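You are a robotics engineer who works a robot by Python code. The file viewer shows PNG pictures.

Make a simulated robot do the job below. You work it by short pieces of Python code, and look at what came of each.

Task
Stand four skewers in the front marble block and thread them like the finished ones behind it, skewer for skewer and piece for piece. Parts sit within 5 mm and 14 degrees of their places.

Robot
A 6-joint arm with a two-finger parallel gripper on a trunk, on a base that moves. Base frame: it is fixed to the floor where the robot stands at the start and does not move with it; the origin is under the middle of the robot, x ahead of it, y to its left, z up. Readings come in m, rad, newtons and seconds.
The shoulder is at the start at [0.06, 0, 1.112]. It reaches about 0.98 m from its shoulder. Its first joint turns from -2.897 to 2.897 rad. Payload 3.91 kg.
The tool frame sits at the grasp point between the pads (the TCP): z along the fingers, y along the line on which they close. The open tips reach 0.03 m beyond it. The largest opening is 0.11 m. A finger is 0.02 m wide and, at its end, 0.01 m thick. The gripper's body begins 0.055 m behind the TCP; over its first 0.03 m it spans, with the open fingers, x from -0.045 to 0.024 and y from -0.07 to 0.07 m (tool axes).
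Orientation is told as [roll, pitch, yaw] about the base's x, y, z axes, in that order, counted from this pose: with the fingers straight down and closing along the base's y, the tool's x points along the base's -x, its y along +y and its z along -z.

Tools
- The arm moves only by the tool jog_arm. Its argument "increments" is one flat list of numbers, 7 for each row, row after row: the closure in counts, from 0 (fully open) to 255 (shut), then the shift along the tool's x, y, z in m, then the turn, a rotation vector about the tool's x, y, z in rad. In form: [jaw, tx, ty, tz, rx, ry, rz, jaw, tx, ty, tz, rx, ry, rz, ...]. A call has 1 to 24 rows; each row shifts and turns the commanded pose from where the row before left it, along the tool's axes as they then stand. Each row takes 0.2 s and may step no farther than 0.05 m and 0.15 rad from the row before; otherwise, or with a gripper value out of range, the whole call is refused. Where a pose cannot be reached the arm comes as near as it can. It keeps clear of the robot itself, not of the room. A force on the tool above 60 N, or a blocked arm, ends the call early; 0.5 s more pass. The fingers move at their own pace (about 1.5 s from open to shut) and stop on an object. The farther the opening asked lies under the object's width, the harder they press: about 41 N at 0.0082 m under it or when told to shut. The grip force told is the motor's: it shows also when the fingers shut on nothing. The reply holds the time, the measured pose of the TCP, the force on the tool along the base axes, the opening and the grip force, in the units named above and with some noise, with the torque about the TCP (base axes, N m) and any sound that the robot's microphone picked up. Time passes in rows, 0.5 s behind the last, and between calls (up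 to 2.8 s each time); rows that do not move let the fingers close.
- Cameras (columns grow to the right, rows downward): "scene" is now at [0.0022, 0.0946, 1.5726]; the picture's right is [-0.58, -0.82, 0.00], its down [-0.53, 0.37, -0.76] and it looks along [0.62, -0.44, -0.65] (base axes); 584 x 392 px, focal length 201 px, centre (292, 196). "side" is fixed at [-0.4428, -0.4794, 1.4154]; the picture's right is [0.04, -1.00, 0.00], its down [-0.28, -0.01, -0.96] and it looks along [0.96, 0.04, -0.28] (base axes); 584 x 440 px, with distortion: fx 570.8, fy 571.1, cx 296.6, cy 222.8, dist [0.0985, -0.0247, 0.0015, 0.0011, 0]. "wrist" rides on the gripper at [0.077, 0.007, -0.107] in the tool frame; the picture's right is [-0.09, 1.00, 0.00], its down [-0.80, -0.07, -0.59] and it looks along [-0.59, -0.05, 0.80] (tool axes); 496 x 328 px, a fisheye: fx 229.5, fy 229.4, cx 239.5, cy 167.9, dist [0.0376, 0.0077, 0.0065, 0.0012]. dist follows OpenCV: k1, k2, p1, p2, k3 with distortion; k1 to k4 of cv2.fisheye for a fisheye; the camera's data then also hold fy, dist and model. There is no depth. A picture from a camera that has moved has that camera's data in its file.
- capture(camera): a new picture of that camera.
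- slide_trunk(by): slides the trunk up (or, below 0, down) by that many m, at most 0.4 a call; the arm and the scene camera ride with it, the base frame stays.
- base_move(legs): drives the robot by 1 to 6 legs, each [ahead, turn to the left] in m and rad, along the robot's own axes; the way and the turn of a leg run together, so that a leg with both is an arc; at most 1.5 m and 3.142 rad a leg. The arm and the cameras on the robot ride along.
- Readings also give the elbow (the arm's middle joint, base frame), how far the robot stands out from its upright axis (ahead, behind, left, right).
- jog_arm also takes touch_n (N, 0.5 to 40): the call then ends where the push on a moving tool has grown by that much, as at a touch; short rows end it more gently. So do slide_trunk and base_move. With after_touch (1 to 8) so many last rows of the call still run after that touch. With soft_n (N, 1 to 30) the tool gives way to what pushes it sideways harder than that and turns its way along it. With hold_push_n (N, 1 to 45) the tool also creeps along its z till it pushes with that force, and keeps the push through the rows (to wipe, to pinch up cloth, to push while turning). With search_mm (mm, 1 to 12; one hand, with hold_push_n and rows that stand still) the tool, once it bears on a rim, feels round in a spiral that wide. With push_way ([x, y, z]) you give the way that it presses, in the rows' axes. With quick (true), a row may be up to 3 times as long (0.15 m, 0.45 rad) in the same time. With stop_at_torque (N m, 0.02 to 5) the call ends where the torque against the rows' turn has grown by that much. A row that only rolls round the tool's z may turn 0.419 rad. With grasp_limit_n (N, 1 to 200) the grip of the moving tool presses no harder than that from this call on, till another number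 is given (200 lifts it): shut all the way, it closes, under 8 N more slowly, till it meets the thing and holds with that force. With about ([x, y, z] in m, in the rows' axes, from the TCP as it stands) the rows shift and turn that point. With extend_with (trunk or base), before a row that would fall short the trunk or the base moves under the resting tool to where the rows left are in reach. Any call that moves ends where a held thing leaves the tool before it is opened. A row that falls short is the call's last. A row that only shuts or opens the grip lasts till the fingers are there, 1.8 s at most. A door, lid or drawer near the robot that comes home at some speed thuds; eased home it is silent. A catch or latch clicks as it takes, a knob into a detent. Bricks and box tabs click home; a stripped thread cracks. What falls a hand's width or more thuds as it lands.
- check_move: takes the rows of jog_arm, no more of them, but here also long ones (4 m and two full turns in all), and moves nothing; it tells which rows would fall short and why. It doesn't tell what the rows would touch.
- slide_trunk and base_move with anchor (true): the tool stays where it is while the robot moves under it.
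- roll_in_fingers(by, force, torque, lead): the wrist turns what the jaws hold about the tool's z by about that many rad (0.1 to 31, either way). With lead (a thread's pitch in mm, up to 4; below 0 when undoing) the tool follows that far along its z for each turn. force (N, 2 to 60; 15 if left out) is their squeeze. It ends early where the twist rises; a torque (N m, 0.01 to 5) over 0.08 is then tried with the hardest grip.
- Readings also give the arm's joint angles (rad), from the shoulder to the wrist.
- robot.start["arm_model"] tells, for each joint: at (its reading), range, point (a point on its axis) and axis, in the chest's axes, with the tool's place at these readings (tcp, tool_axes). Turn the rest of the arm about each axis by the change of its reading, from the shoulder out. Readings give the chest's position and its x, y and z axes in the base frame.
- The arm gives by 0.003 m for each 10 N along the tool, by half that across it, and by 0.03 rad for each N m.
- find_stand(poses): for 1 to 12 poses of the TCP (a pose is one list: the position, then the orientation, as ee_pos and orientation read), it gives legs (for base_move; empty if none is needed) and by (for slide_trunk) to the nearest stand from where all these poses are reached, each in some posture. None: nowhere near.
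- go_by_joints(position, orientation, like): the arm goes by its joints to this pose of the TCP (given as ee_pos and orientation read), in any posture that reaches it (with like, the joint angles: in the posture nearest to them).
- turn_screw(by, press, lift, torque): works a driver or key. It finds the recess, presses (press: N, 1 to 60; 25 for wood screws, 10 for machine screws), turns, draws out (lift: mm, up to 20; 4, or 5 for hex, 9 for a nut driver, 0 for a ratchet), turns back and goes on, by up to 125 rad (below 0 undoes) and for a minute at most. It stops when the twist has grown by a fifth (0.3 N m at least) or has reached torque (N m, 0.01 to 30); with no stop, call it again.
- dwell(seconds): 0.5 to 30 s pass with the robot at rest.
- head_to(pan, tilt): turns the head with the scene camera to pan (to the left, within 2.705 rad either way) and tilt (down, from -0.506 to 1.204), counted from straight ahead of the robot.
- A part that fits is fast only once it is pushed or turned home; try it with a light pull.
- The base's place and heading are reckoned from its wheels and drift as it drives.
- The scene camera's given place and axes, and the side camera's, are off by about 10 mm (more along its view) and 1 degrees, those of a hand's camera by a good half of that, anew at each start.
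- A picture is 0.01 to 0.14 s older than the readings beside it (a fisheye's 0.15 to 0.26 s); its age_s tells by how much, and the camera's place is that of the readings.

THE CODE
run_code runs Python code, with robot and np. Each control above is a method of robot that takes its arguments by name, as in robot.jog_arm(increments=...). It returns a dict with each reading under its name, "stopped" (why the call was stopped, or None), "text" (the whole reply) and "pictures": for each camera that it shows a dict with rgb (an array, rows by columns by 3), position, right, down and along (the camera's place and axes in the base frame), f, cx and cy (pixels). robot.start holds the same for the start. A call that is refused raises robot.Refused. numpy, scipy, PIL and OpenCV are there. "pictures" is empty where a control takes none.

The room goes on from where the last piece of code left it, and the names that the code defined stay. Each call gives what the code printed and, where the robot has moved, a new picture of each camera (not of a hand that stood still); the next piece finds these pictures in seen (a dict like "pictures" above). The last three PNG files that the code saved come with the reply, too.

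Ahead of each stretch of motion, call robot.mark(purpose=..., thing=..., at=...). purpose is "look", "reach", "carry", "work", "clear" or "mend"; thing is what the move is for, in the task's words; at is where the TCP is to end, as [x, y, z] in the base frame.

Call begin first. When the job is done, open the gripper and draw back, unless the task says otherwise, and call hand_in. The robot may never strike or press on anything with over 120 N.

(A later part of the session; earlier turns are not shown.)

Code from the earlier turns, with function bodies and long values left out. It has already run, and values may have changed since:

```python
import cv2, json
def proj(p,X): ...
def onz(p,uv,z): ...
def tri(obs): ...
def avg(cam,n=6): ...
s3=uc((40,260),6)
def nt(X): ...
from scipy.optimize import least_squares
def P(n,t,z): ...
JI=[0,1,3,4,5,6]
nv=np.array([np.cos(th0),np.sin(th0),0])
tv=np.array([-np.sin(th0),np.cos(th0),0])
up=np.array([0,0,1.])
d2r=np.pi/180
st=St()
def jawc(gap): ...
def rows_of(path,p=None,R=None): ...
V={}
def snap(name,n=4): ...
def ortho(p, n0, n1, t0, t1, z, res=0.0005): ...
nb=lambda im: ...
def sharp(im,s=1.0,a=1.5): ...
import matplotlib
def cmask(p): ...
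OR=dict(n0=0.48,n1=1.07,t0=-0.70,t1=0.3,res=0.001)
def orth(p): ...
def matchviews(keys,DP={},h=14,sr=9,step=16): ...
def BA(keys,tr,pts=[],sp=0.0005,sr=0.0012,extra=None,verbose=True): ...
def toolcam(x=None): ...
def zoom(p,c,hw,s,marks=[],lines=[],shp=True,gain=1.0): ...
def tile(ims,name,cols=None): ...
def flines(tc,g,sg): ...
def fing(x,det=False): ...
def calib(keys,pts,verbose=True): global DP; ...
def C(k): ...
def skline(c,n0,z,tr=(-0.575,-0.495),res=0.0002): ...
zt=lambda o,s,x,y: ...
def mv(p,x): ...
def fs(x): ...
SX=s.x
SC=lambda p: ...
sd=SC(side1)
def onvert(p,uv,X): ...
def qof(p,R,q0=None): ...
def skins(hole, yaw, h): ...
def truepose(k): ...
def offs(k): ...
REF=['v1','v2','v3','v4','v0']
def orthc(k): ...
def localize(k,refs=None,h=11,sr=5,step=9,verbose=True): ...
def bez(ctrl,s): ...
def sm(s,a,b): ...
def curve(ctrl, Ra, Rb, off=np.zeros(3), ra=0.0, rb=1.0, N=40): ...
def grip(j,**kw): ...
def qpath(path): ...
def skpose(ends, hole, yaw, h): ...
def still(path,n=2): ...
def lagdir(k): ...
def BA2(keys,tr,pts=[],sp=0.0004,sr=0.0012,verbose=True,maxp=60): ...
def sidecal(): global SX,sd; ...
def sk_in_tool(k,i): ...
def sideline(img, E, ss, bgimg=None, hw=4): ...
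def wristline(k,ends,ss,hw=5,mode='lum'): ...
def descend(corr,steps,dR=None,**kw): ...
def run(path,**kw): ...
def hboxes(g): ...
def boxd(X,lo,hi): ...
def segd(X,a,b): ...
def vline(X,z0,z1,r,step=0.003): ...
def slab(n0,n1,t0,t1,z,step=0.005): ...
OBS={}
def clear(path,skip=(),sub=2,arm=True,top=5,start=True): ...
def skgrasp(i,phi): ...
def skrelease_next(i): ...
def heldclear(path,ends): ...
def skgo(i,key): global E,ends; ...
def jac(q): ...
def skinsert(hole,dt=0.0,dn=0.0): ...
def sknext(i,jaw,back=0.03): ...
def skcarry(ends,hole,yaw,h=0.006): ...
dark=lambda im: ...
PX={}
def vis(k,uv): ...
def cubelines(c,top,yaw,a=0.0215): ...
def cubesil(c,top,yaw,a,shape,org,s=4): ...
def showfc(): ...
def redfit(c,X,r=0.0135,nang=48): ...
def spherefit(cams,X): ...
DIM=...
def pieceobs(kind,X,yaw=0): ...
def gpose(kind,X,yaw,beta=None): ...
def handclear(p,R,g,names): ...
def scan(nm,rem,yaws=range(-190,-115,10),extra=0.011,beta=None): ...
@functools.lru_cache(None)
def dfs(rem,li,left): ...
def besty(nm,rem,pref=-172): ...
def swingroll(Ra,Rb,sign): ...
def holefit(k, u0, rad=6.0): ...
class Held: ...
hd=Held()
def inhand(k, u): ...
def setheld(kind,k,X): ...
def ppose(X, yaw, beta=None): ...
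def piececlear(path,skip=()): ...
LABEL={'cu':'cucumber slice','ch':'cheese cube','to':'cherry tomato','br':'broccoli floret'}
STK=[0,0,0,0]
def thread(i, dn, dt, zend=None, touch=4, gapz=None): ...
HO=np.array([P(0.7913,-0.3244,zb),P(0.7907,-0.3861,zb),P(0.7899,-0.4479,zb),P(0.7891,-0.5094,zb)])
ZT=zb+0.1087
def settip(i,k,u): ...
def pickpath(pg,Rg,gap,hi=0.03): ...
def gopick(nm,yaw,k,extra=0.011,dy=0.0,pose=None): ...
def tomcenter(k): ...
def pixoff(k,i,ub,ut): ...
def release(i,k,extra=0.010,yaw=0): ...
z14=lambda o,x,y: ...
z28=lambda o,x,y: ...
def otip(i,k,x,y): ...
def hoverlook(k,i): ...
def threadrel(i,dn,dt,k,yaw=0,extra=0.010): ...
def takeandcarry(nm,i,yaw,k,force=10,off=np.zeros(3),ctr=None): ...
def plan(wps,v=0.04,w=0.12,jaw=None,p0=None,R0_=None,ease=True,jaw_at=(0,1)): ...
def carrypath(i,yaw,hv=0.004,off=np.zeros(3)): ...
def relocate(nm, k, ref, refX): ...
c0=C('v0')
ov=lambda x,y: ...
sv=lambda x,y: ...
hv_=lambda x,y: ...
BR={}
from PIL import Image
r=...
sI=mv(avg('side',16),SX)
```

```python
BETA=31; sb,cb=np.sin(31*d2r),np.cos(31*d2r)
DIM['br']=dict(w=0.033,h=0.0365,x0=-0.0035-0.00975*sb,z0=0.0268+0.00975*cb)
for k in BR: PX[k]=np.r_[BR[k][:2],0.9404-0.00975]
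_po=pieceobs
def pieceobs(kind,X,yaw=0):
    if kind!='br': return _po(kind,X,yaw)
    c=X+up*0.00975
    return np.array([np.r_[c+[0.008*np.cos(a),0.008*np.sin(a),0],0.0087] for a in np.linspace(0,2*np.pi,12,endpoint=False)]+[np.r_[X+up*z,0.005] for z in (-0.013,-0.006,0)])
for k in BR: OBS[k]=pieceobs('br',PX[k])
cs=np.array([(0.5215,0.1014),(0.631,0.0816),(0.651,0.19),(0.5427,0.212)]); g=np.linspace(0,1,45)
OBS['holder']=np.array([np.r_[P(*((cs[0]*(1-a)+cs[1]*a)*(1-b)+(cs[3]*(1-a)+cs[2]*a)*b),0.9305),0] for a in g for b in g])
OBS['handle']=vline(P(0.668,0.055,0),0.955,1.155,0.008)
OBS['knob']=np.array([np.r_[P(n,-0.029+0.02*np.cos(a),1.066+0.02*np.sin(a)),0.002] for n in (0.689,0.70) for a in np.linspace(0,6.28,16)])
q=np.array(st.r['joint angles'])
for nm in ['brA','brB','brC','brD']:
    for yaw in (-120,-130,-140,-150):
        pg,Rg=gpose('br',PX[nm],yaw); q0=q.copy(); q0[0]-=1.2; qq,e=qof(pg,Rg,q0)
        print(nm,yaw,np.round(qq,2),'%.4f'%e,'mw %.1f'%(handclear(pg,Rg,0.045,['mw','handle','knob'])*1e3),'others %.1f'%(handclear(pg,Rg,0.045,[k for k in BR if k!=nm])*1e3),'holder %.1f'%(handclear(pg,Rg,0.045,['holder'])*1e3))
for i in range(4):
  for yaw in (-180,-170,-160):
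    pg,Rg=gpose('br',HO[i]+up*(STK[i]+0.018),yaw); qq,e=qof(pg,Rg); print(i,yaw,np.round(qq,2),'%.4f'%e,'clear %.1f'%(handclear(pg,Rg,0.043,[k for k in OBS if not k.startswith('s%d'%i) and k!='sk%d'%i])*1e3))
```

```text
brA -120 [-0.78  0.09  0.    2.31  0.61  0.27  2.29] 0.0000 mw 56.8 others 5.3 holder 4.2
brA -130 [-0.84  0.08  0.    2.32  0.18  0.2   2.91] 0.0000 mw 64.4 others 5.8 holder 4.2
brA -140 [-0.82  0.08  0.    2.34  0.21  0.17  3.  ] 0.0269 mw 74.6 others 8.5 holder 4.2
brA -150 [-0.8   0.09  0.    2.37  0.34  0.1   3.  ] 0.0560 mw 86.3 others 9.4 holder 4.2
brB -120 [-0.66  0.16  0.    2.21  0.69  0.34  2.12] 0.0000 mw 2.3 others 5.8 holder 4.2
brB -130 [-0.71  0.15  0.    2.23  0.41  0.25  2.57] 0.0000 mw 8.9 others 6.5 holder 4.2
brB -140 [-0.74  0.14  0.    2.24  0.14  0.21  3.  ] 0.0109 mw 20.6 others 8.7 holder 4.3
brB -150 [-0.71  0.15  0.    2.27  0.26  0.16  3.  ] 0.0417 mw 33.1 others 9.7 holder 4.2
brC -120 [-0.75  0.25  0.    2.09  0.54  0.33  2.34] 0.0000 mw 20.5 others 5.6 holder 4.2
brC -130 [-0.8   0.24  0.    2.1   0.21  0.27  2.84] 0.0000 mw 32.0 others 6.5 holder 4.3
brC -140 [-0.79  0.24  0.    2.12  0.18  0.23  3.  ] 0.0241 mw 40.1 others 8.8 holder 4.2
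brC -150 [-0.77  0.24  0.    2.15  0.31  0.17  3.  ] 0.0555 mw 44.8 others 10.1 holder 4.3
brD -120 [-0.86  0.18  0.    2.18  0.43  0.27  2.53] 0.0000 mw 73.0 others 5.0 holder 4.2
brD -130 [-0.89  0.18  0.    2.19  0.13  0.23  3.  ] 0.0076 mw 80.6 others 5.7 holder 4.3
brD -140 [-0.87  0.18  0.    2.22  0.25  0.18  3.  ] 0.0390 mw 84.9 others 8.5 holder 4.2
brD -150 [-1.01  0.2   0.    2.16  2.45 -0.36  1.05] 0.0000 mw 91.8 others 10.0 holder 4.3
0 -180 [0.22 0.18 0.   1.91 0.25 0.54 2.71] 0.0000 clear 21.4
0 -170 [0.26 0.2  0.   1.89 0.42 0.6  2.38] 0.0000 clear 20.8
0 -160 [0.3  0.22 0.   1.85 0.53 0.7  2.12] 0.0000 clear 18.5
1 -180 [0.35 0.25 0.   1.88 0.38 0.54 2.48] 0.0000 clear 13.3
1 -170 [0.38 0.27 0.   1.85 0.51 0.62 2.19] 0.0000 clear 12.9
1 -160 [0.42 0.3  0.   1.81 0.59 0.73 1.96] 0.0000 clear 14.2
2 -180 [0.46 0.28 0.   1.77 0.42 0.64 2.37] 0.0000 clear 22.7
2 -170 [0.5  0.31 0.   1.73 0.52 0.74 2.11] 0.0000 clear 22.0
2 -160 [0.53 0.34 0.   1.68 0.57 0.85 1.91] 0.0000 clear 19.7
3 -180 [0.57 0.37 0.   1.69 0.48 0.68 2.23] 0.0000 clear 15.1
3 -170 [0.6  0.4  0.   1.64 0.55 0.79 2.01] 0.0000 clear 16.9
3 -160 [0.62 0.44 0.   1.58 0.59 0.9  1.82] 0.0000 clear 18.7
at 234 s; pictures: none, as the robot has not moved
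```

```python
def yawtilt(R):
    z=nt(R[:,2])[0]; y=nt(R[:,1])[0]; return (np.degrees(np.arctan2(y[1],y[0]))-90+360+40)%360-400,np.degrees(np.arccos(-z[2]))
def brpath(pg,Rg,gap,hi=0.03,v=0.046,zc_=1.13):
    g=np.array([0,0,0.027]); G0=st.p+st.R@g; G1=pg+Rg@g; bk=-st.R[:,0]*np.array([1,1,0]); bk/=np.linalg.norm(bk)
    Ga=G0+bk*0.003; Ga[2]=max(G0[2]+0.005,ZT-0.012); n0,t0,_=nt(Ga)[0]; n1,t1,z1=nt(G1)[0]
    c=[Ga,Ga+up*0.075,P(n0-0.03,t0+0.04,zc_+0.02),P(0.63,-0.22,zc_),P(0.56,-0.05,zc_-0.03),P(n1-0.03,t1-0.02,z1+0.13),G1+up*(hi+0.05),G1+up*hi]
    return plan([(Ga-st.R@g,st.R)]+curve(c,st.R,Rg,g,0.12,0.80,N=60),v=v,w=0.13,jaw=jawc(gap),jaw_at=(0.45,0.8))
pg,Rg=gpose('br',PX['brA'],-122)
pa=brpath(pg,Rg,0.045,hi=0.025)
clear(pa,top=8); Q=qpath(pa)
for (j,p,R),q in zip(pa,Q): print(np.round(nt(p+R@[0,0,0.027])[0],3),np.round(yawtilt(R),0),np.round(q,2))
print(robot.check_move(increments=rows_of(pa[:24]))['text'])
```

```text
clear: tip/s2cu 5.0@0, tip/brA 15.7@17, tip/s3ch 19.2@0, tip/sk2 19.9@1, shank/sk2 20.0@0, tip/brB 20.9@17, tip/s2to 20.9@0, shank/s2cu 21.1@0
rows 18 min [-0.7893 -0.306   1.6561  0.2747  0.3199  2.3435  0.    ] max [0.4545 0.3243 2.2845 0.4253 0.935  2.5893 0.    ] maxstep [0.1311 0.0978 0.0835 0.067  0.1158 0.0699]
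[ 0.789 -0.448  1.015] [-178.   25.] [0.45 0.32 1.72 0.32 0.74 2.42 0.  ]
[ 0.786 -0.446  1.059] [-178.   25.] [0.45 0.28 1.66 0.29 0.84 2.47 0.  ]
[ 0.771 -0.423  1.094] [-177.   25.] [0.43 0.2  1.66 0.27 0.9  2.5  0.  ]
[ 0.748 -0.388  1.111] [-173.   26.] [0.4  0.12 1.73 0.3  0.93 2.44 0.  ]
[ 0.725 -0.349  1.118] [-168.   26.] [0.36 0.03 1.82 0.32 0.93 2.4  0.  ]
[ 0.702 -0.31   1.12 ] [-164.   27.] [ 0.31 -0.05  1.9   0.34  0.93  2.37  0.  ]
[ 0.68  -0.269  1.119] [-159.   27.] [ 0.24 -0.12  1.98  0.36  0.93  2.35  0.  ]
[ 0.66  -0.229  1.117] [-155.   28.] [ 0.16 -0.18  2.05  0.36  0.92  2.34  0.  ]
[ 0.64  -0.188  1.113] [-151.   28.] [ 0.07 -0.24  2.11  0.37  0.9   2.36  0.  ]
[ 0.621 -0.146  1.107] [-146.   29.] [-0.04 -0.28  2.16  0.36  0.87  2.39  0.  ]
[ 0.604 -0.104  1.1  ] [-142.   29.] [-0.17 -0.3   2.2   0.35  0.83  2.43  0.  ]
[ 0.589 -0.062  1.091] [-137.   29.] [-0.3  -0.31  2.23  0.34  0.79  2.48  0.  ]
[ 0.575 -0.02   1.081] [-133.   30.] [-0.43 -0.29  2.25  0.32  0.73  2.53  0.  ]
[0.563 0.022 1.067] [-129.   30.] [-0.55 -0.25  2.26  0.31  0.66  2.57  0.  ]
[0.555 0.063 1.05 ] [-125.   31.] [-0.66 -0.19  2.25  0.32  0.59  2.58  0.  ]
[0.551 0.101 1.026] [-122.   31.] [-0.74 -0.1   2.25  0.33  0.5   2.59  0.  ]
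[0.555 0.125 0.989] [-122.   31.] [-0.79 -0.01  2.26  0.36  0.38  2.59  0.  ]
[0.556 0.128 0.967] [-122.   31.] [-0.79  0.04  2.28  0.43  0.32  2.52  0.  ]
every row is in reach
at 234 s; pictures: scene, wrist, side
```

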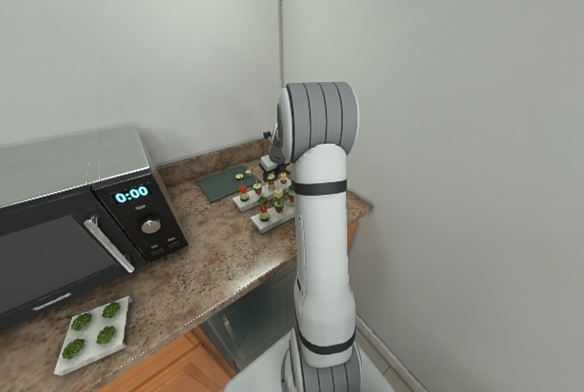

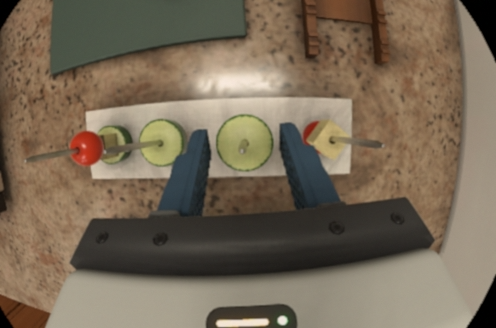

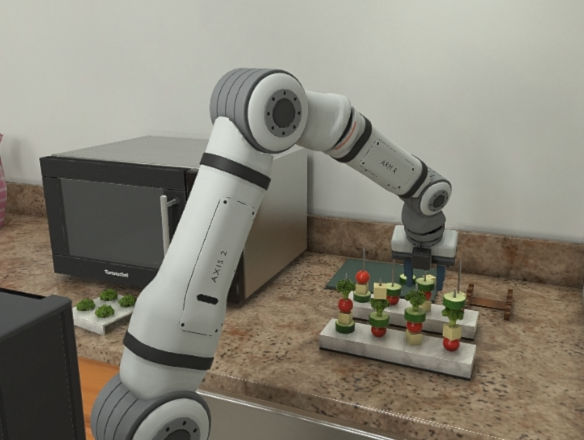

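```python
pa=brpath(pg,Rg,0.045,hi=0.03,v=0.041)
print('mw',min(handclear(p,R,0.045,['mw','handle','knob']) for j,p,R in pa), len(pa))
pa=pa+[(pa[-1][0],pg+up*0.026,Rg)]*3
c=clear(pa); assert c>0.003 and len(pa)<=24
robot.mark(purpose='reach',thing=LABEL['br'],at=list(pg))
run(pa); snap('b0',10); localize('b0')
c=C('b0')
zoom(V['b0'],(245,140),(120,90),5,marks=proj(c,[BR[k]+up*0.0085 for k in BR]),lines=[proj(c,[P(*cs[i%4],0.9305) for i in range(5)]),proj(c,[P(0.668,0.055,z) for z in np.linspace(0.96,1.05,5)])],gain=1.2).save('a.png')
```

```text
mw 0.058071303529897984 20
clear: tip/s2cu 5.0@0, tip/brA 16.5@21, tip/s3ch 18.4@0, tip/sk2 20.0@0, shank/sk2 20.0@0
t 238.4 ntz [0.5472 0.1126 0.9893] err mm [-1.9 -3.5 -1.9] rot [-0.004 -0.006 -0.001] F [0.3, 0.0, -0.2] gap 0.045 0.0 stop None
   q [-0.789, 0.024, 0.0, 2.295, 0.407, 0.319, 2.531] chest z 0.9923 []
b0 n 82 res px 0.13 dp [ 0.4 -0.9  1.2] [ 1.2 -0.5 -0.4] sd [0.16 0.2  0.14] | true-cmd [-3.3 -2.3  0.3] [-2.6 -5.2 -0.2]
at 238 s; pictures: scene, wrist, side, a.png
```

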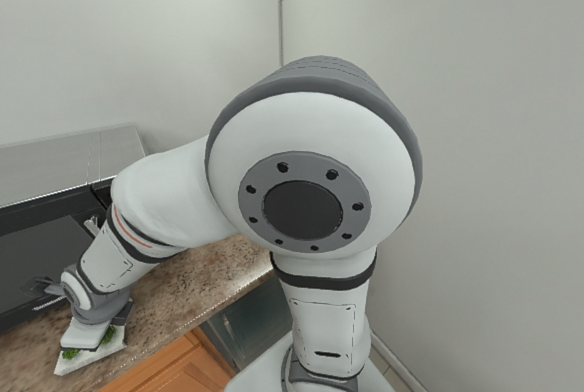

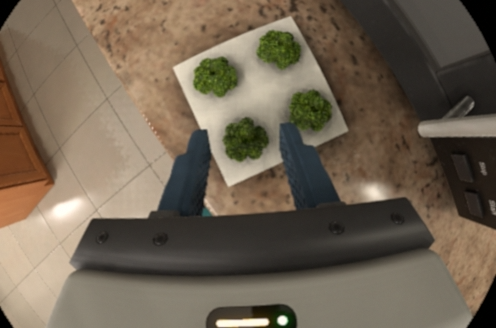

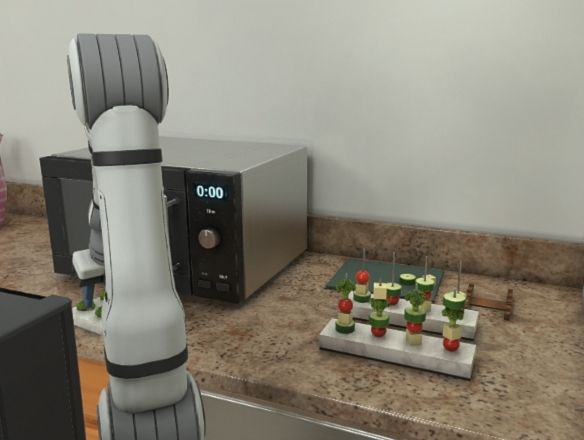

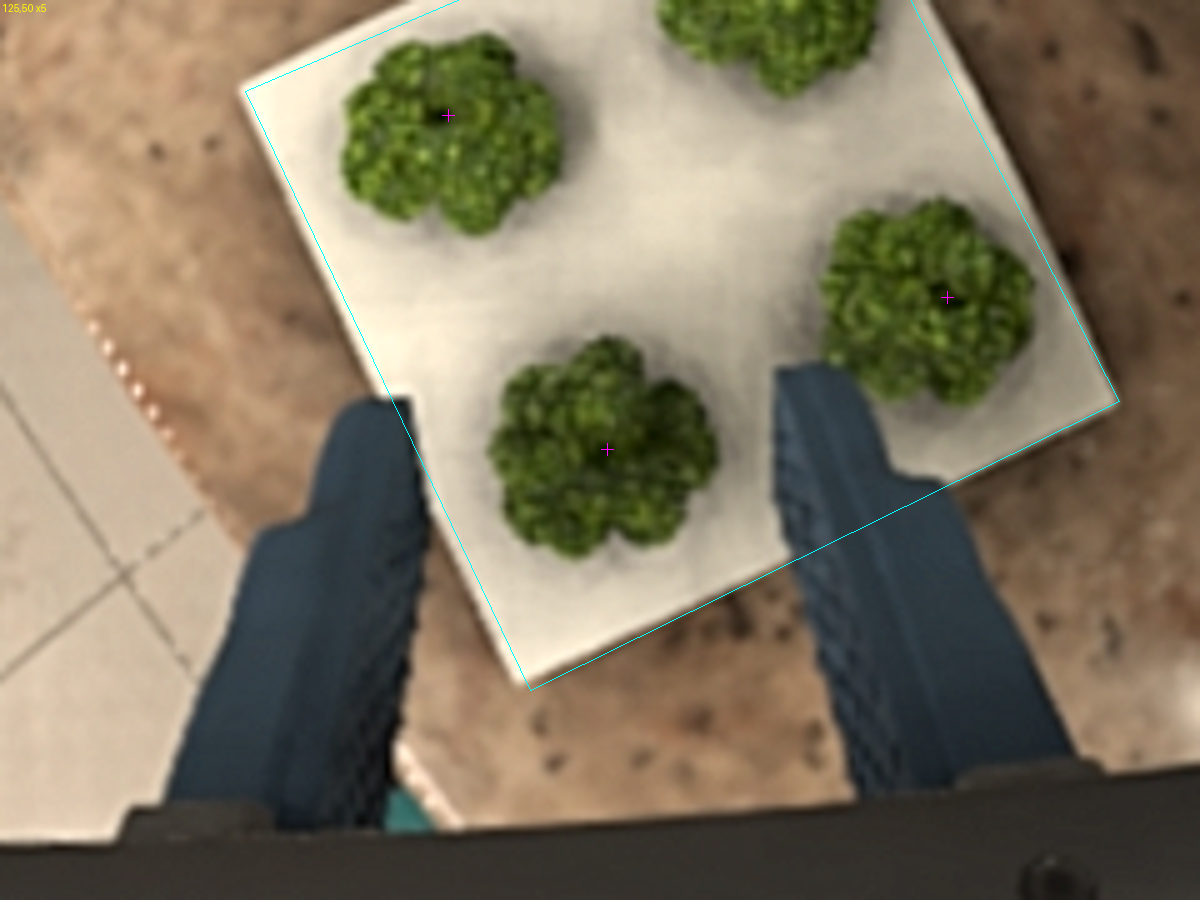

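```python
snap('b0',30); c=C('b0')
ims=[]
for k in ['brA','brB','brC','brD']:
    u=proj(c,BR[k]+up*0.0085)[0]; print(k,u); ims.append(zoom(V['b0'],u,28,8,marks=[u],gain=2.0))
sI=mv(avg('side',16),SX); SV_mid=sI
ims.append(zoom(sI,(90,305),28,8,gain=1.4))
sc=avg('scene',10); ims.append(zoom(sc,(88,345),28,8,gain=1.4))
tile(ims,'a.png',3)
zoom(sI,(400,305),(85,62),7,gain=1.2).save('b.png')
```

```text
brA [245.9479 139.3988]
brB [313.9152 108.9113]
brC [280.9883  43.0929]
brD [214.1351  72.6069]
at 238 s; pictures: a.png, b.png
```

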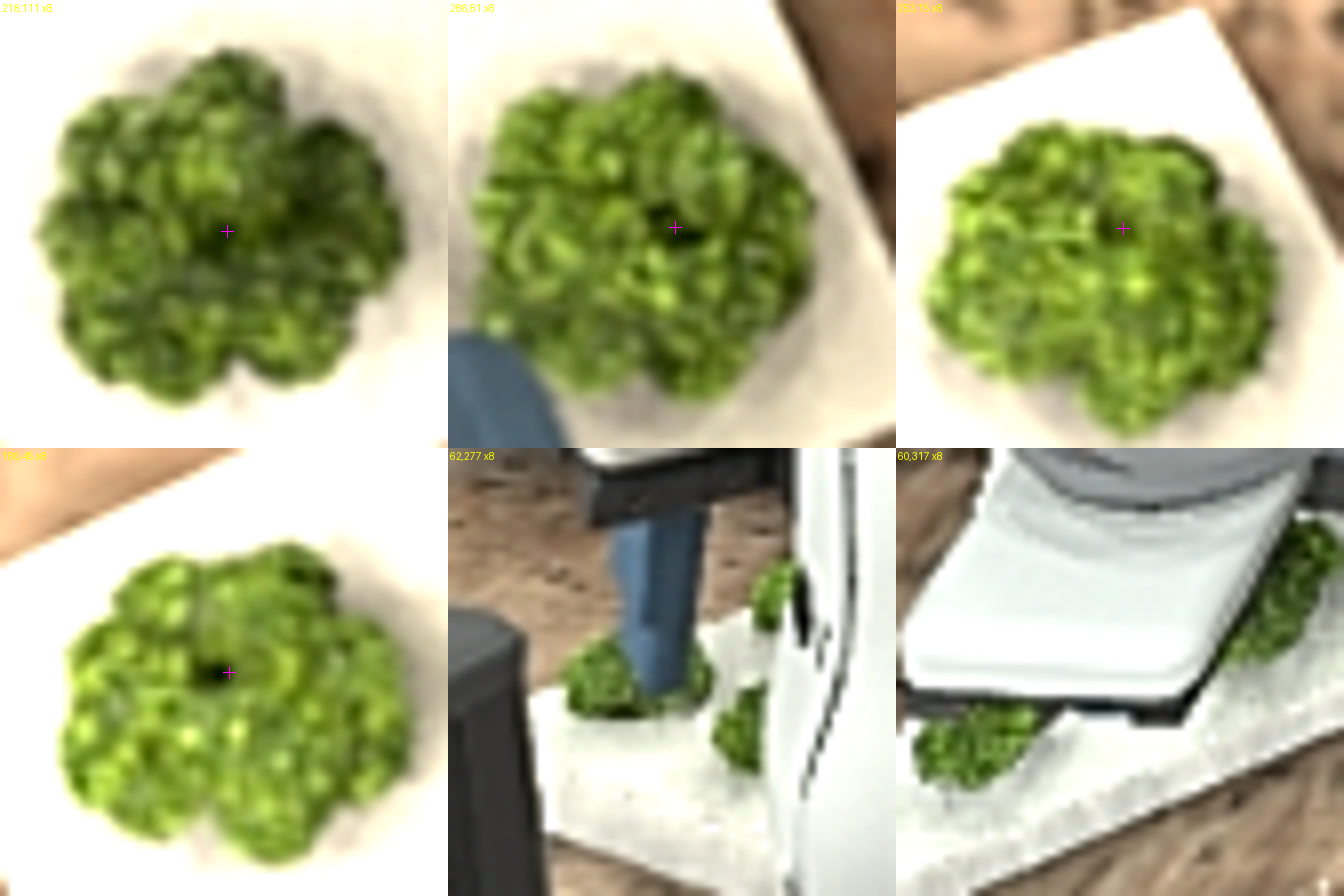

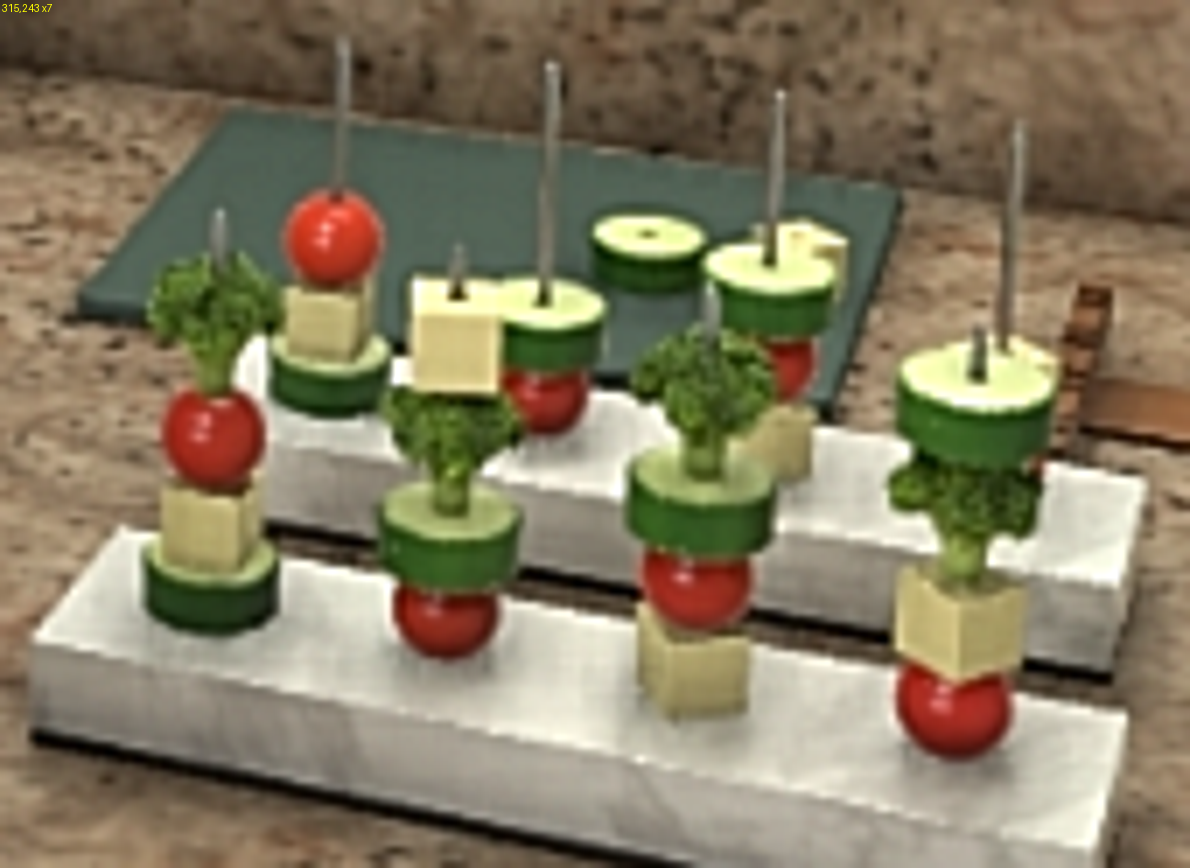

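```python
cn=np.array([P(*cs[i],0.9305) for i in range(4)])
vis={}
for k in V:
    try: c=C(k)
    except Exception as e: continue
    d=(cn-c['position'])@c['along']/np.linalg.norm(cn-c['position'],axis=1); u=proj(c,cn)
    ok=(d>0.35)&(u[:,0]>5)&(u[:,0]<490)&(u[:,1]>3)&(u[:,1]<215)
    if ok.any(): vis[k]=ok; print(k,ok,np.round(nt(c['position'])[0],3))
ims=[]
for k in vis:
    if vis[k].sum()>=2 and len(ims)<8:
        c=C(k); u=proj(c,cn)
        for i in range(4): ims.append(zoom(V[k],u[i],12,12,marks=[u[i]],shp=False))
tile(ims,'a.png',4)
```

```text
v0 [ True  True  True  True] [0.513 0.061 1.359]
b0 [ True  True  True  True] [0.553 0.122 1.116]
at 238 s; pictures: a.png
```

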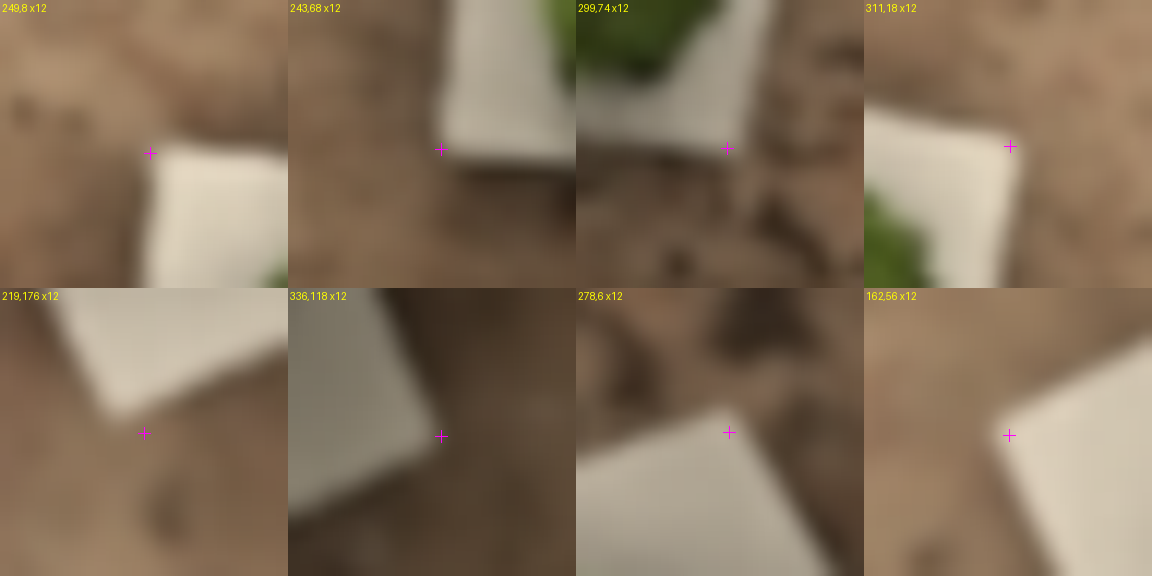

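```python
def edgepts(k,A,B,rg=4,N=30):
    c=C(k); im=V[k]['rgb'].astype(np.float32); f=im[...,2]; out=[]
    for s in np.linspace(0.08,0.92,N):
        u=proj(c,A+(B-A)*s)[0]; d=proj(c,A+(B-A)*(s+0.01))[0]-u; d/=np.linalg.norm(d); nn=np.array([-d[1],d[0]])
        if (proj(c,cn.mean(0))[0]-u)@nn<0: nn=-nn
        ss=np.arange(-rg-2,rg+2,0.1); xy=(u+ss[:,None]*nn).astype(np.float32)
        pr=cv2.remap(im,xy[None,:,0],xy[None,:,1],cv2.INTER_CUBIC)[0]
        if (pr[:,2]>pr[:,0]).any() or (pr[:,1]>pr[:,0]*1.08).any(): continue
        g=np.gradient(cv2.GaussianBlur(pr[:,2].reshape(-1,1),(1,0),sigmaX=0.01,sigmaY=4).ravel()); i=g.argmax()
        if 15<i<len(ss)-15 and g[i]>0.8: out.append(xy[i])
    return np.array(out)
E={k:[edgepts(k,cn[i],cn[(i+1)%4],rg=(2 if k=='v0' else 4)) for i in range(4)] for k in ('v0','b0')}
print({k:[len(e) for e in E[k]] for k in E})
def fpl(x):
    r=[]
    for k in E:
        for i,e in enumerate(E[k]):
            if not len(e): continue
            X=nt(onz(C(k),e,x[5]))[:,:2]-x[:2]; a=x[2]+[-np.pi/2,0,np.pi/2,np.pi][i]; r+=list((X@[np.cos(a),np.sin(a)]-x[3+(i%2)]/2)*1e3/(2.2 if k=='v0' else 1))
    return np.array(r)
s=least_squares(fpl,[0.586,0.146,-0.18,0.111,0.111,0.9305],loss='soft_l1',f_scale=0.2,x_scale=0.001); print(s.x,np.std(s.fun)); PLT=s.x
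def crownpts(c,rgb,X,r0=0.009,r1=0.021,N=72):
    im=rgb.astype(np.float32); out=[]
    for a in np.linspace(0,2*np.pi,N,endpoint=False):
        rr=np.linspace(r0,r1,120); uv=proj(c,X+rr[:,None]*(np.cos(a)*nv+np.sin(a)*tv)).astype(np.float32)
        pr=cv2.remap(im,uv[None,:,0],uv[None,:,1],cv2.INTER_CUBIC)[0]; b=pr[:,2]; hi=b[-10:].mean(); lo=np.median(b[:20])
        if hi-lo<25 or pr[-1,2]>pr[-1,0]: out.append(np.nan); continue
        out.append(rr[np.where(b<(hi+lo)/2)[0][-1]])
    return np.array(out)
import matplotlib; matplotlib.use('Agg')
```

```text
{'v0': [30, 30, 29, 30], 'b0': [20, 30, 29, 23]}
[ 0.5866  0.1476 -0.1962  0.1134  0.1135  0.9293] 0.11722478174598362
Traceback (most recent call last):
  File "code106", line 30, in <module>
    import matplotlib; matplotlib.use('Agg')
    ^^^^^^^^^^^^^^^^^
ModuleNotFoundError: No module named 'matplotlib'
at 238 s; pictures: none, as the robot has not moved
```

```python
ang=np.linspace(0,2*np.pi,72,endpoint=False); Rg2=np.array([[np.cos(PLT[2]),-np.sin(PLT[2])],[np.sin(PLT[2]),np.cos(PLT[2])]])
c=C('b0'); ims=[]; CR={}
def crownfit(c,rgb,X):
    for it in range(3):
        r=crownpts(c,rgb,X); ok=np.isfinite(r); pts=np.c_[r*np.cos(ang),r*np.sin(ang)][ok]
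        hull=pts[cv2.convexHull((pts*1e3).astype(np.float32),returnPoints=False).ravel()]
        dirs=np.c_[np.cos(ang),np.sin(ang)]; h=(hull@dirs.T).max(0); co=np.linalg.lstsq(np.c_[dirs,np.ones(72)],h,rcond=None)[0]
        X=X+co[0]*nv+co[1]*tv
    return X,co[2],r
for z in (0.9355,0.938):
  for k,sg in zip(['brA','brB','brC','brD'],[(-1,-1),(1,-1),(1,1),(-1,1)]):
    X,rad,r=crownfit(c,V['b0']['rgb'],np.r_[BR[k][:2],z]); CR[k]=(X,r)
    print(z,k,np.round(nt(X)[0],4),'r %.1f'%(rad*1e3),'in plate frame',np.round(Rg2.T@(nt(X)[0][:2]-PLT[:2])*1e3,1),np.isnan(r).sum())
for k in CR:
    X,r=CR[k]; im,_=ortho(dict(c,rgb=np.clip(sharp(V['b0']['rgb'],1,1)*1.8,0,255).astype(np.uint8)),nt(X)[0][0]-0.022,nt(X)[0][0]+0.022,nt(X)[0][1]-0.022,nt(X)[0][1]+0.022,X[2],0.0001); ims.append(Image.fromarray(im))
tile(ims,'a.png',2)
for k,(o,x,y) in {'brA':((218,111),214,240),'brB':((286,81),670-448,222),'brC':((253,15),1113-896,226),'brD':((186,45),210,672-448)}.items():
    u=zt(o,8,x,y); print(k,'hole',[np.round(nt(onz(c,u,z)[0]-CR[k][0])[0][:2]*1e3,1) for z in (0.944,0.947,0.95)])
```

```text
0.9355 brA [0.5539 0.1259 0.9355] r 17.6 in plate frame [-27.8 -27.7] 0
0.9355 brB [0.6106 0.1146 0.9355] r 17.8 in plate frame [ 30.  -27.7] 7
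0.9355 brC [0.6215 0.1704 0.9355] r 17.9 in plate frame [29.8 29.1] 0
0.9355 brD [0.5654 0.1816 0.9355] r 17.8 in plate frame [-27.4  29.2] 0
0.938 brA [0.5539 0.1259 0.938 ] r 17.4 in plate frame [-27.8 -27.7] 0
0.938 brB [0.6098 0.1147 0.938 ] r 17.5 in plate frame [ 29.2 -27.7] 7
0.938 brC [0.6205 0.1696 0.938 ] r 17.7 in plate frame [29.  28.2] 0
0.938 brD [0.5652 0.1807 0.938 ] r 17.6 in plate frame [-27.4  28.3] 0
brA hole [array([-0.6, -0.4]), array([-0.6, -0.5]), array([-0.6, -0.5])]
brB hole [array([ 1.1, -0.2]), array([ 0., -0.]), array([-1. ,  0.1])]
brC hole [array([1.3, 2. ]), array([0.1, 1.1]), array([-1.1,  0.2])]
brD hole [array([-0.5,  1.9]), array([-0.8,  0.9]), array([-1. , -0.2])]
at 238 s; pictures: a.png
```

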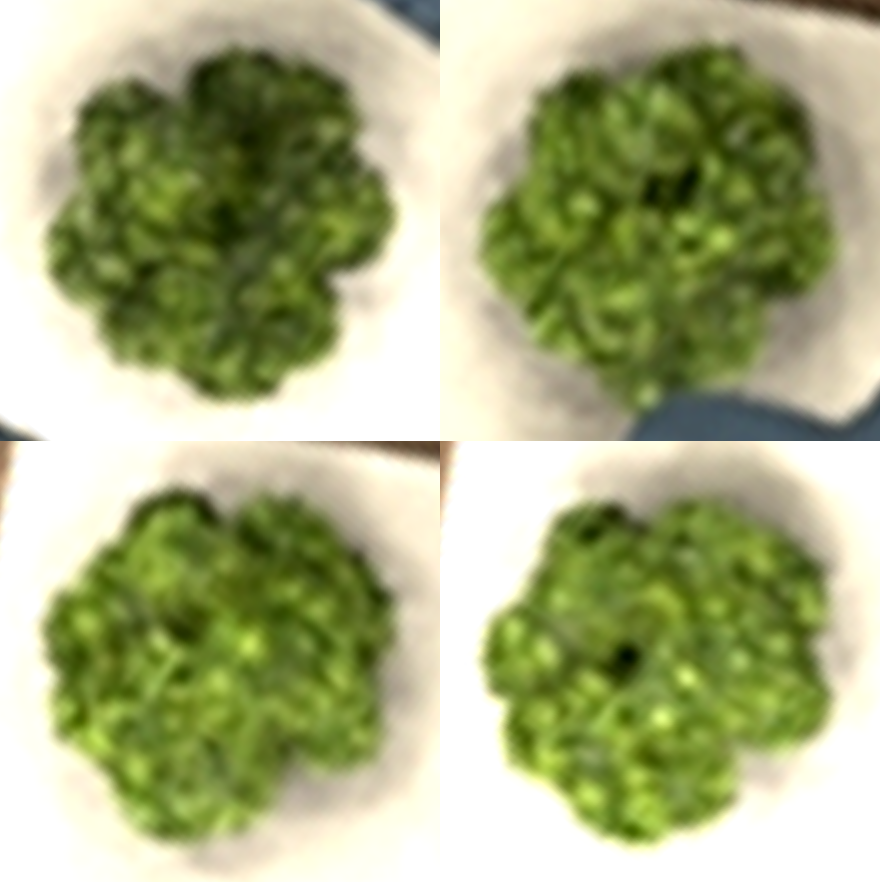

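```python
FIN=[OBS['fin%d'%i][0,:3].copy() for i in range(4)]
best={}
for i,z in ((0,1.023),(1,1.0025),(2,1.023),(3,1.008)):
    X=np.r_[FIN[i][:2],z]; L=[]
    for k in V:
        try: c=C(k)
        except Exception: continue
        d=X-c['position']; dist=np.linalg.norm(d); u=proj(c,X)[0]
        if d@c['along']/dist>0.5 and 15<u[0]<480 and 12<u[1]<195: L.append((round(dist,3),round(np.degrees(np.arccos(-d[2]/dist))),k))
    L.sort(); best[i]=L; print(i,L[:8])
ims=[]
for i,z in ((0,1.023),(1,1.0025),(2,1.023),(3,1.008)):
    X=nt(FIN[i])[0]
    for L in (best[i]+best[i]+best[i])[:3]:
        c=C(L[2]); im,_=ortho(dict(c,rgb=np.clip(sharp(V[L[2]]['rgb'],1,1)*1.5,0,255).astype(np.uint8)),X[0]-0.03,X[0]+0.03,X[1]-0.03,X[1]+0.03,z,0.0002); ims.append(Image.fromarray(im))
tile(ims,'a.png',3)
```

```text
0 [(np.float64(0.263), 17, 'v2'), (np.float64(0.296), 50, 'h7'), (np.float64(0.378), 12, 'v1'), (np.float64(0.536), 51, 'v0')]
1 [(np.float64(0.182), 59, 'r3'), (np.float64(0.182), 60, 'r3o'), (np.float64(0.191), 61, 'r4o'), (np.float64(0.201), 51, 'i3'), (np.float64(0.281), 41, 'h7'), (np.float64(0.289), 20, 'v2'), (np.float64(0.403), 14, 'v1'), (np.float64(0.595), 53, 'v0')]
2 [(np.float64(0.185), 67, 'r2'), (np.float64(0.19), 63, 'i2b'), (np.float64(0.201), 58, 'i2'), (np.float64(0.218), 71, 'r3'), (np.float64(0.219), 71, 'r3o'), (np.float64(0.232), 63, 'i3'), (np.float64(0.236), 72, 'r4o'), (np.float64(0.245), 65, 'i4')]
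3 [(np.float64(0.214), 55, 'i1'), (np.float64(0.234), 68, 'r2'), (np.float64(0.238), 65, 'i2b'), (np.float64(0.249), 61, 'i2'), (np.float64(0.275), 71, 'r3'), (np.float64(0.275), 72, 'r3o'), (np.float64(0.276), 60, 'v3'), (np.float64(0.287), 65, 'i3')]
at 238 s; pictures: a.png
```

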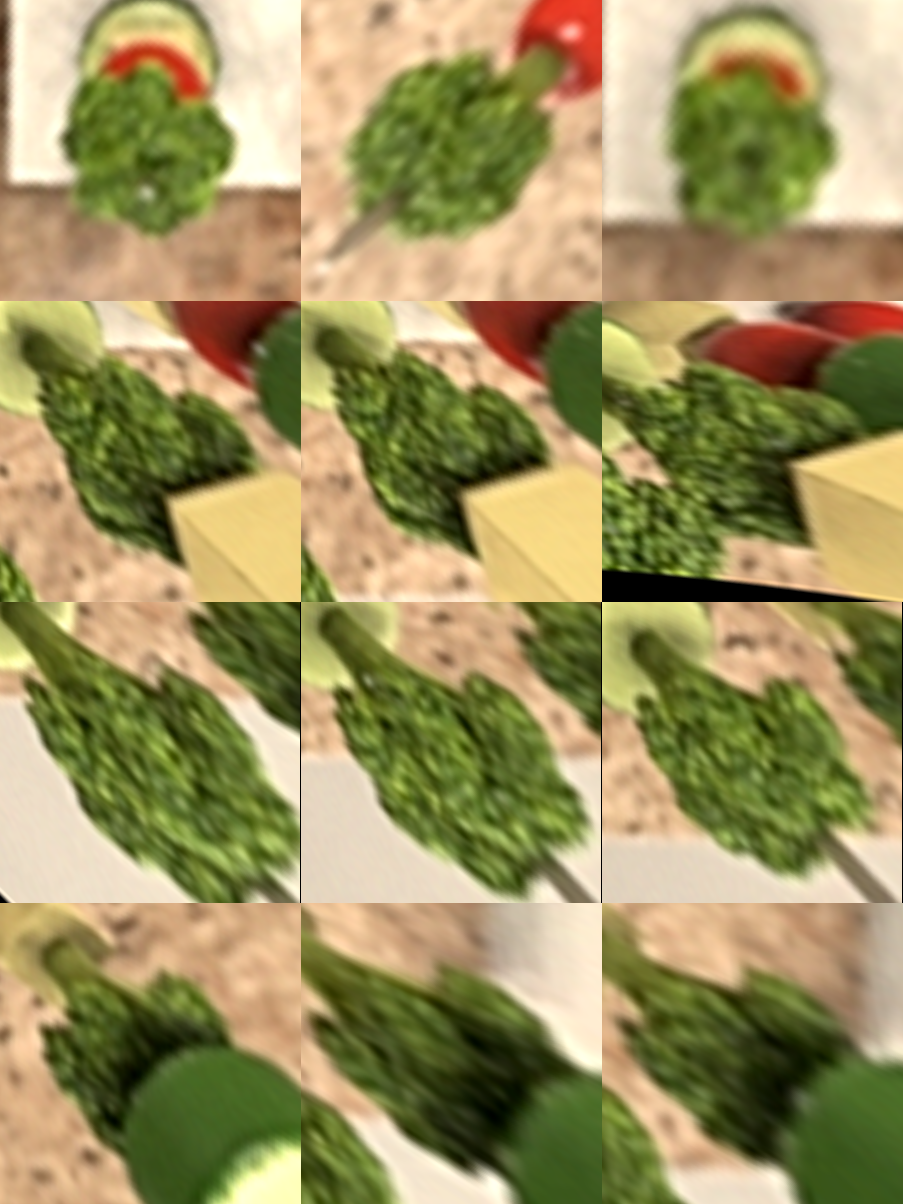

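```python
ZPL=0.9293; ZW=0.9376; ZBB=0.9125
DIM['br']=dict(w=0.035,h=0.0365); dz=ZW-(ZBB+0.0365/2); DIM['br'].update(x0=-0.0035-dz*sb,z0=0.0268+dz*cb)
for k,xy in {'brA':(0.5539,0.1259),'brB':(0.6094,0.1147),'brC':(0.6201,0.1693),'brD':(0.5650,0.1804)}.items(): PX[k]=P(*xy,ZBB+0.0365/2)
def pieceobs(kind,X,yaw=0):
    if kind!='br': return _po(kind,X,yaw)
    c=X+up*0.008
    return np.array([np.r_[c+[0.009*np.cos(a),0.009*np.sin(a),0],0.0087] for a in np.linspace(0,2*np.pi,16,endpoint=False)]+[np.r_[X+up*0.01,0.009]]+[np.r_[X+up*z,0.005] for z in (-0.013,-0.006,0)])
for k in BR: OBS[k]=pieceobs('br',PX[k])
g=np.linspace(-0.0567,0.0567,58); OBS['holder']=np.array([np.r_[P(*(PLT[:2]+Rg2@[a,b]),ZPL),0] for a in g for b in g])
pg,Rg=gpose('br',PX['brA'],-122); pg=pg+Rg[:,1]*(-0.0002)
o,orot=offs('b0'); p0=st.p.copy(); pe=pg-o
pa=[(st.jaw,pe+up*d+(p0-pe)*[1,1,0]*f,Rg) for d,f in ((0.020,0.3),(0.013,0),(0.007,0),(0.003,0),(0.001,0),(0,0),(0,0),(0,0))]
clear([(j,p+o,R) for j,p,R in pa],top=6); qpath(pa)
run(pa,touch_n=4); snap('p11',20); localize('p11'); c=C('p11'); p,R=truepose('p11')
X,rad,r=crownfit(c,V['p11']['rgb'],np.r_[PX['brA'][:2],ZW]); print('crown',nt(X)[0],rad,np.isnan(r).sum(),'in tool',R.T@(X-p)*1e3,'corner z',(p+R@[-0.01,0,0.03])[2]-ZPL,'up in tool',R.T@up)
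u=proj(c,PX['brA']+up*0.018)[0]; sI=mv(avg('side',16),SX)
tile([zoom(V['p11'],(245,140),(60,50),7,marks=[u],gain=1.7),zoom(sI,(92,312),(22,25),14,gain=1.4)],'a.png')
```

```text
clear: tip/holder 2.6@5, tip/brA 4.7@3, tip/brB 5.1@5, shank/brA 13.3@5, shank/brB 18.3@5, shank/holder 21.7@5
rows 8 min [-0.791   0.0574  2.288   0.4551  0.2448  2.3765  0.    ] max [-0.7905  0.0972  2.309   0.5607  0.2982  2.4858  0.    ] maxstep [0.0005 0.0152 0.0072 0.0319 0.0188 0.0331]
STOP: stopped in row 7: the force on the tool changed by as much as was asked; the commanded pose now lies on the row's line, as far along as the tool got
t 240.7 ntz [0.5482 0.1171 0.9632] err mm [-3.2 -2.   0. ] rot [-0.002 -0.003  0.   ] F [0.0, -0.7, 0.8] gap 0.045 0.1 stop stopped in row 7: the force on the tool changed by as much as was asked; the commanded pose now lies on the row's line, as far along as the tool got
   q [-0.791, 0.086, 0.0, 2.318, 0.539, 0.244, 2.396] chest z 0.9923 []
p11 n 64 res px 0.18 dp [-0.4 -2.3  0.8] [ 2.4  1.  -2.5] sd [0.12 0.18 0.13] | true-cmd [-2.5 -1.7  0.8] [-0.9 -3.  -1.2]
crown [0.5539 0.1259 0.9376] 0.01741994639846744 8 in tool [-5.1728 -0.2704 27.6743] corner z 0.003818690282380355 up in tool [ 0.5158  0.0031 -0.8567]
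at 241 s; pictures: scene, wrist, side, a.png
```

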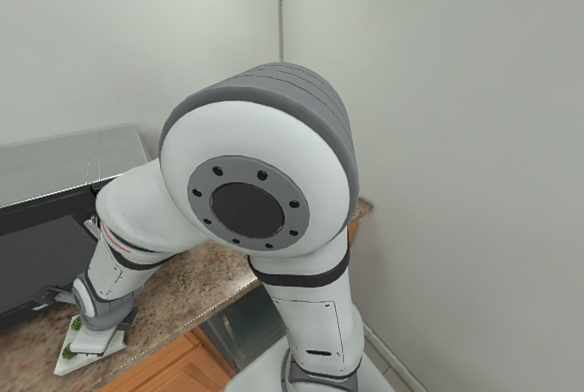

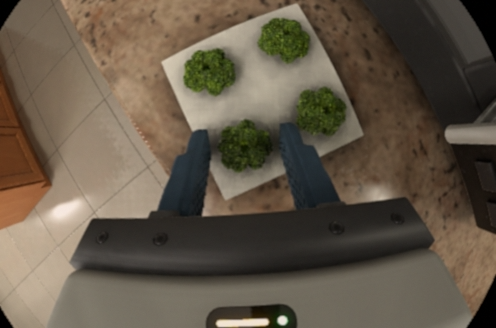

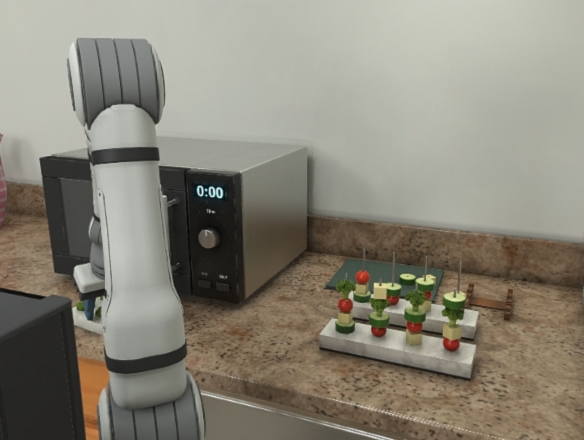

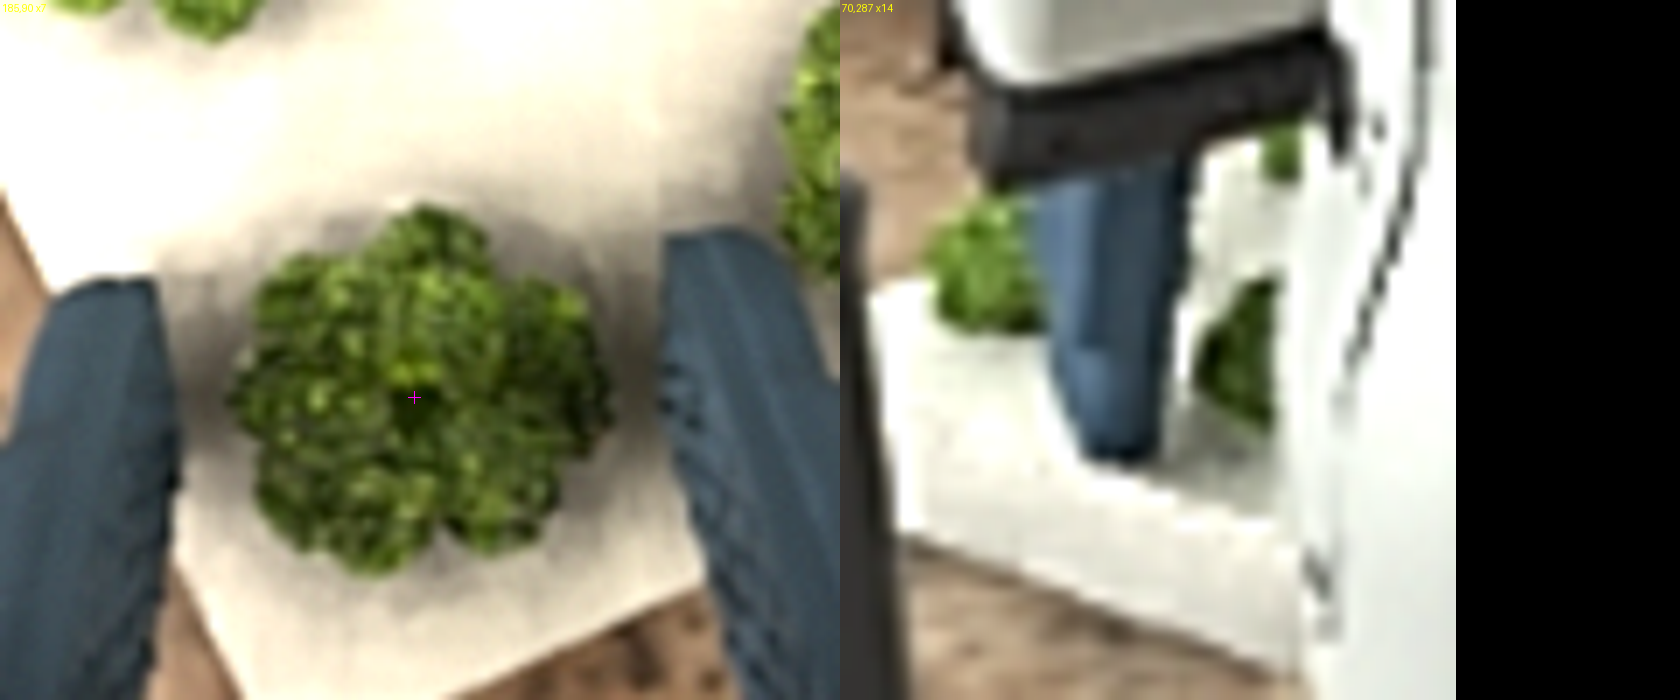

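```python
ZPL=0.9322; ZW=0.940; ZBB=0.9155
dz=ZW-(ZBB+0.0365/2); DIM['br'].update(x0=-0.0038-dz*sb,z0=0.0262+dz*cb)
for k in BR: PX[k][2]=ZBB+0.0365/2; OBS[k]=pieceobs('br',PX[k])
OBS['holder'][:,2]=ZPL-0.0005
p,R=truepose('p11'); hd.kind='br'; hd.h=0.0365; hd.ax=R.T@up; hd.top=R.T@(PX['brA']+up*hd.h/2-p)
st.gap=0.034; p1=st.p+up*0.0008
r=run([(st.jaw,p1,st.R.copy()),(255,p1,st.R.copy())],grasp_limit_n=10)
if r['grasp_force']<6: r=run([(255,p1,st.R.copy())]*2)
snap('g11',20); localize('g11'); c=C('g11'); p,R=truepose('g11')
u=proj(c,PX['brA']+up*0.018)[0]; sI=mv(avg('side',16),SX)
tile([zoom(V['p11'],(245,145),(40,40),8,marks=[proj(C('p11'),PX['brA']+up*0.018)[0]],gain=1.9),zoom(V['g11'],(245,145),(40,40),8,marks=[u],gain=1.9)],'a.png')
```

```text
t 241.9 ntz [0.5495 0.1164 0.9639] err mm [-1.8 -2.8 -0.1] rot [-0.003 -0.005 -0.001] F [0.9, -0.1, 0.8] gap 0.0353 8.8 stop None
   q [-0.791, 0.084, 0.0, 2.316, 0.536, 0.246, 2.4] chest z 0.9923 []
g11 n 64 res px 0.17 dp [ 1.2 -0.4  1. ] [ 2.7  0.3 -2.6] sd [0.12 0.18 0.13] | true-cmd [-2.6 -1.7  0.7] [-1.7 -3.6 -0.3]
at 242 s; pictures: scene, wrist, side, a.png
```

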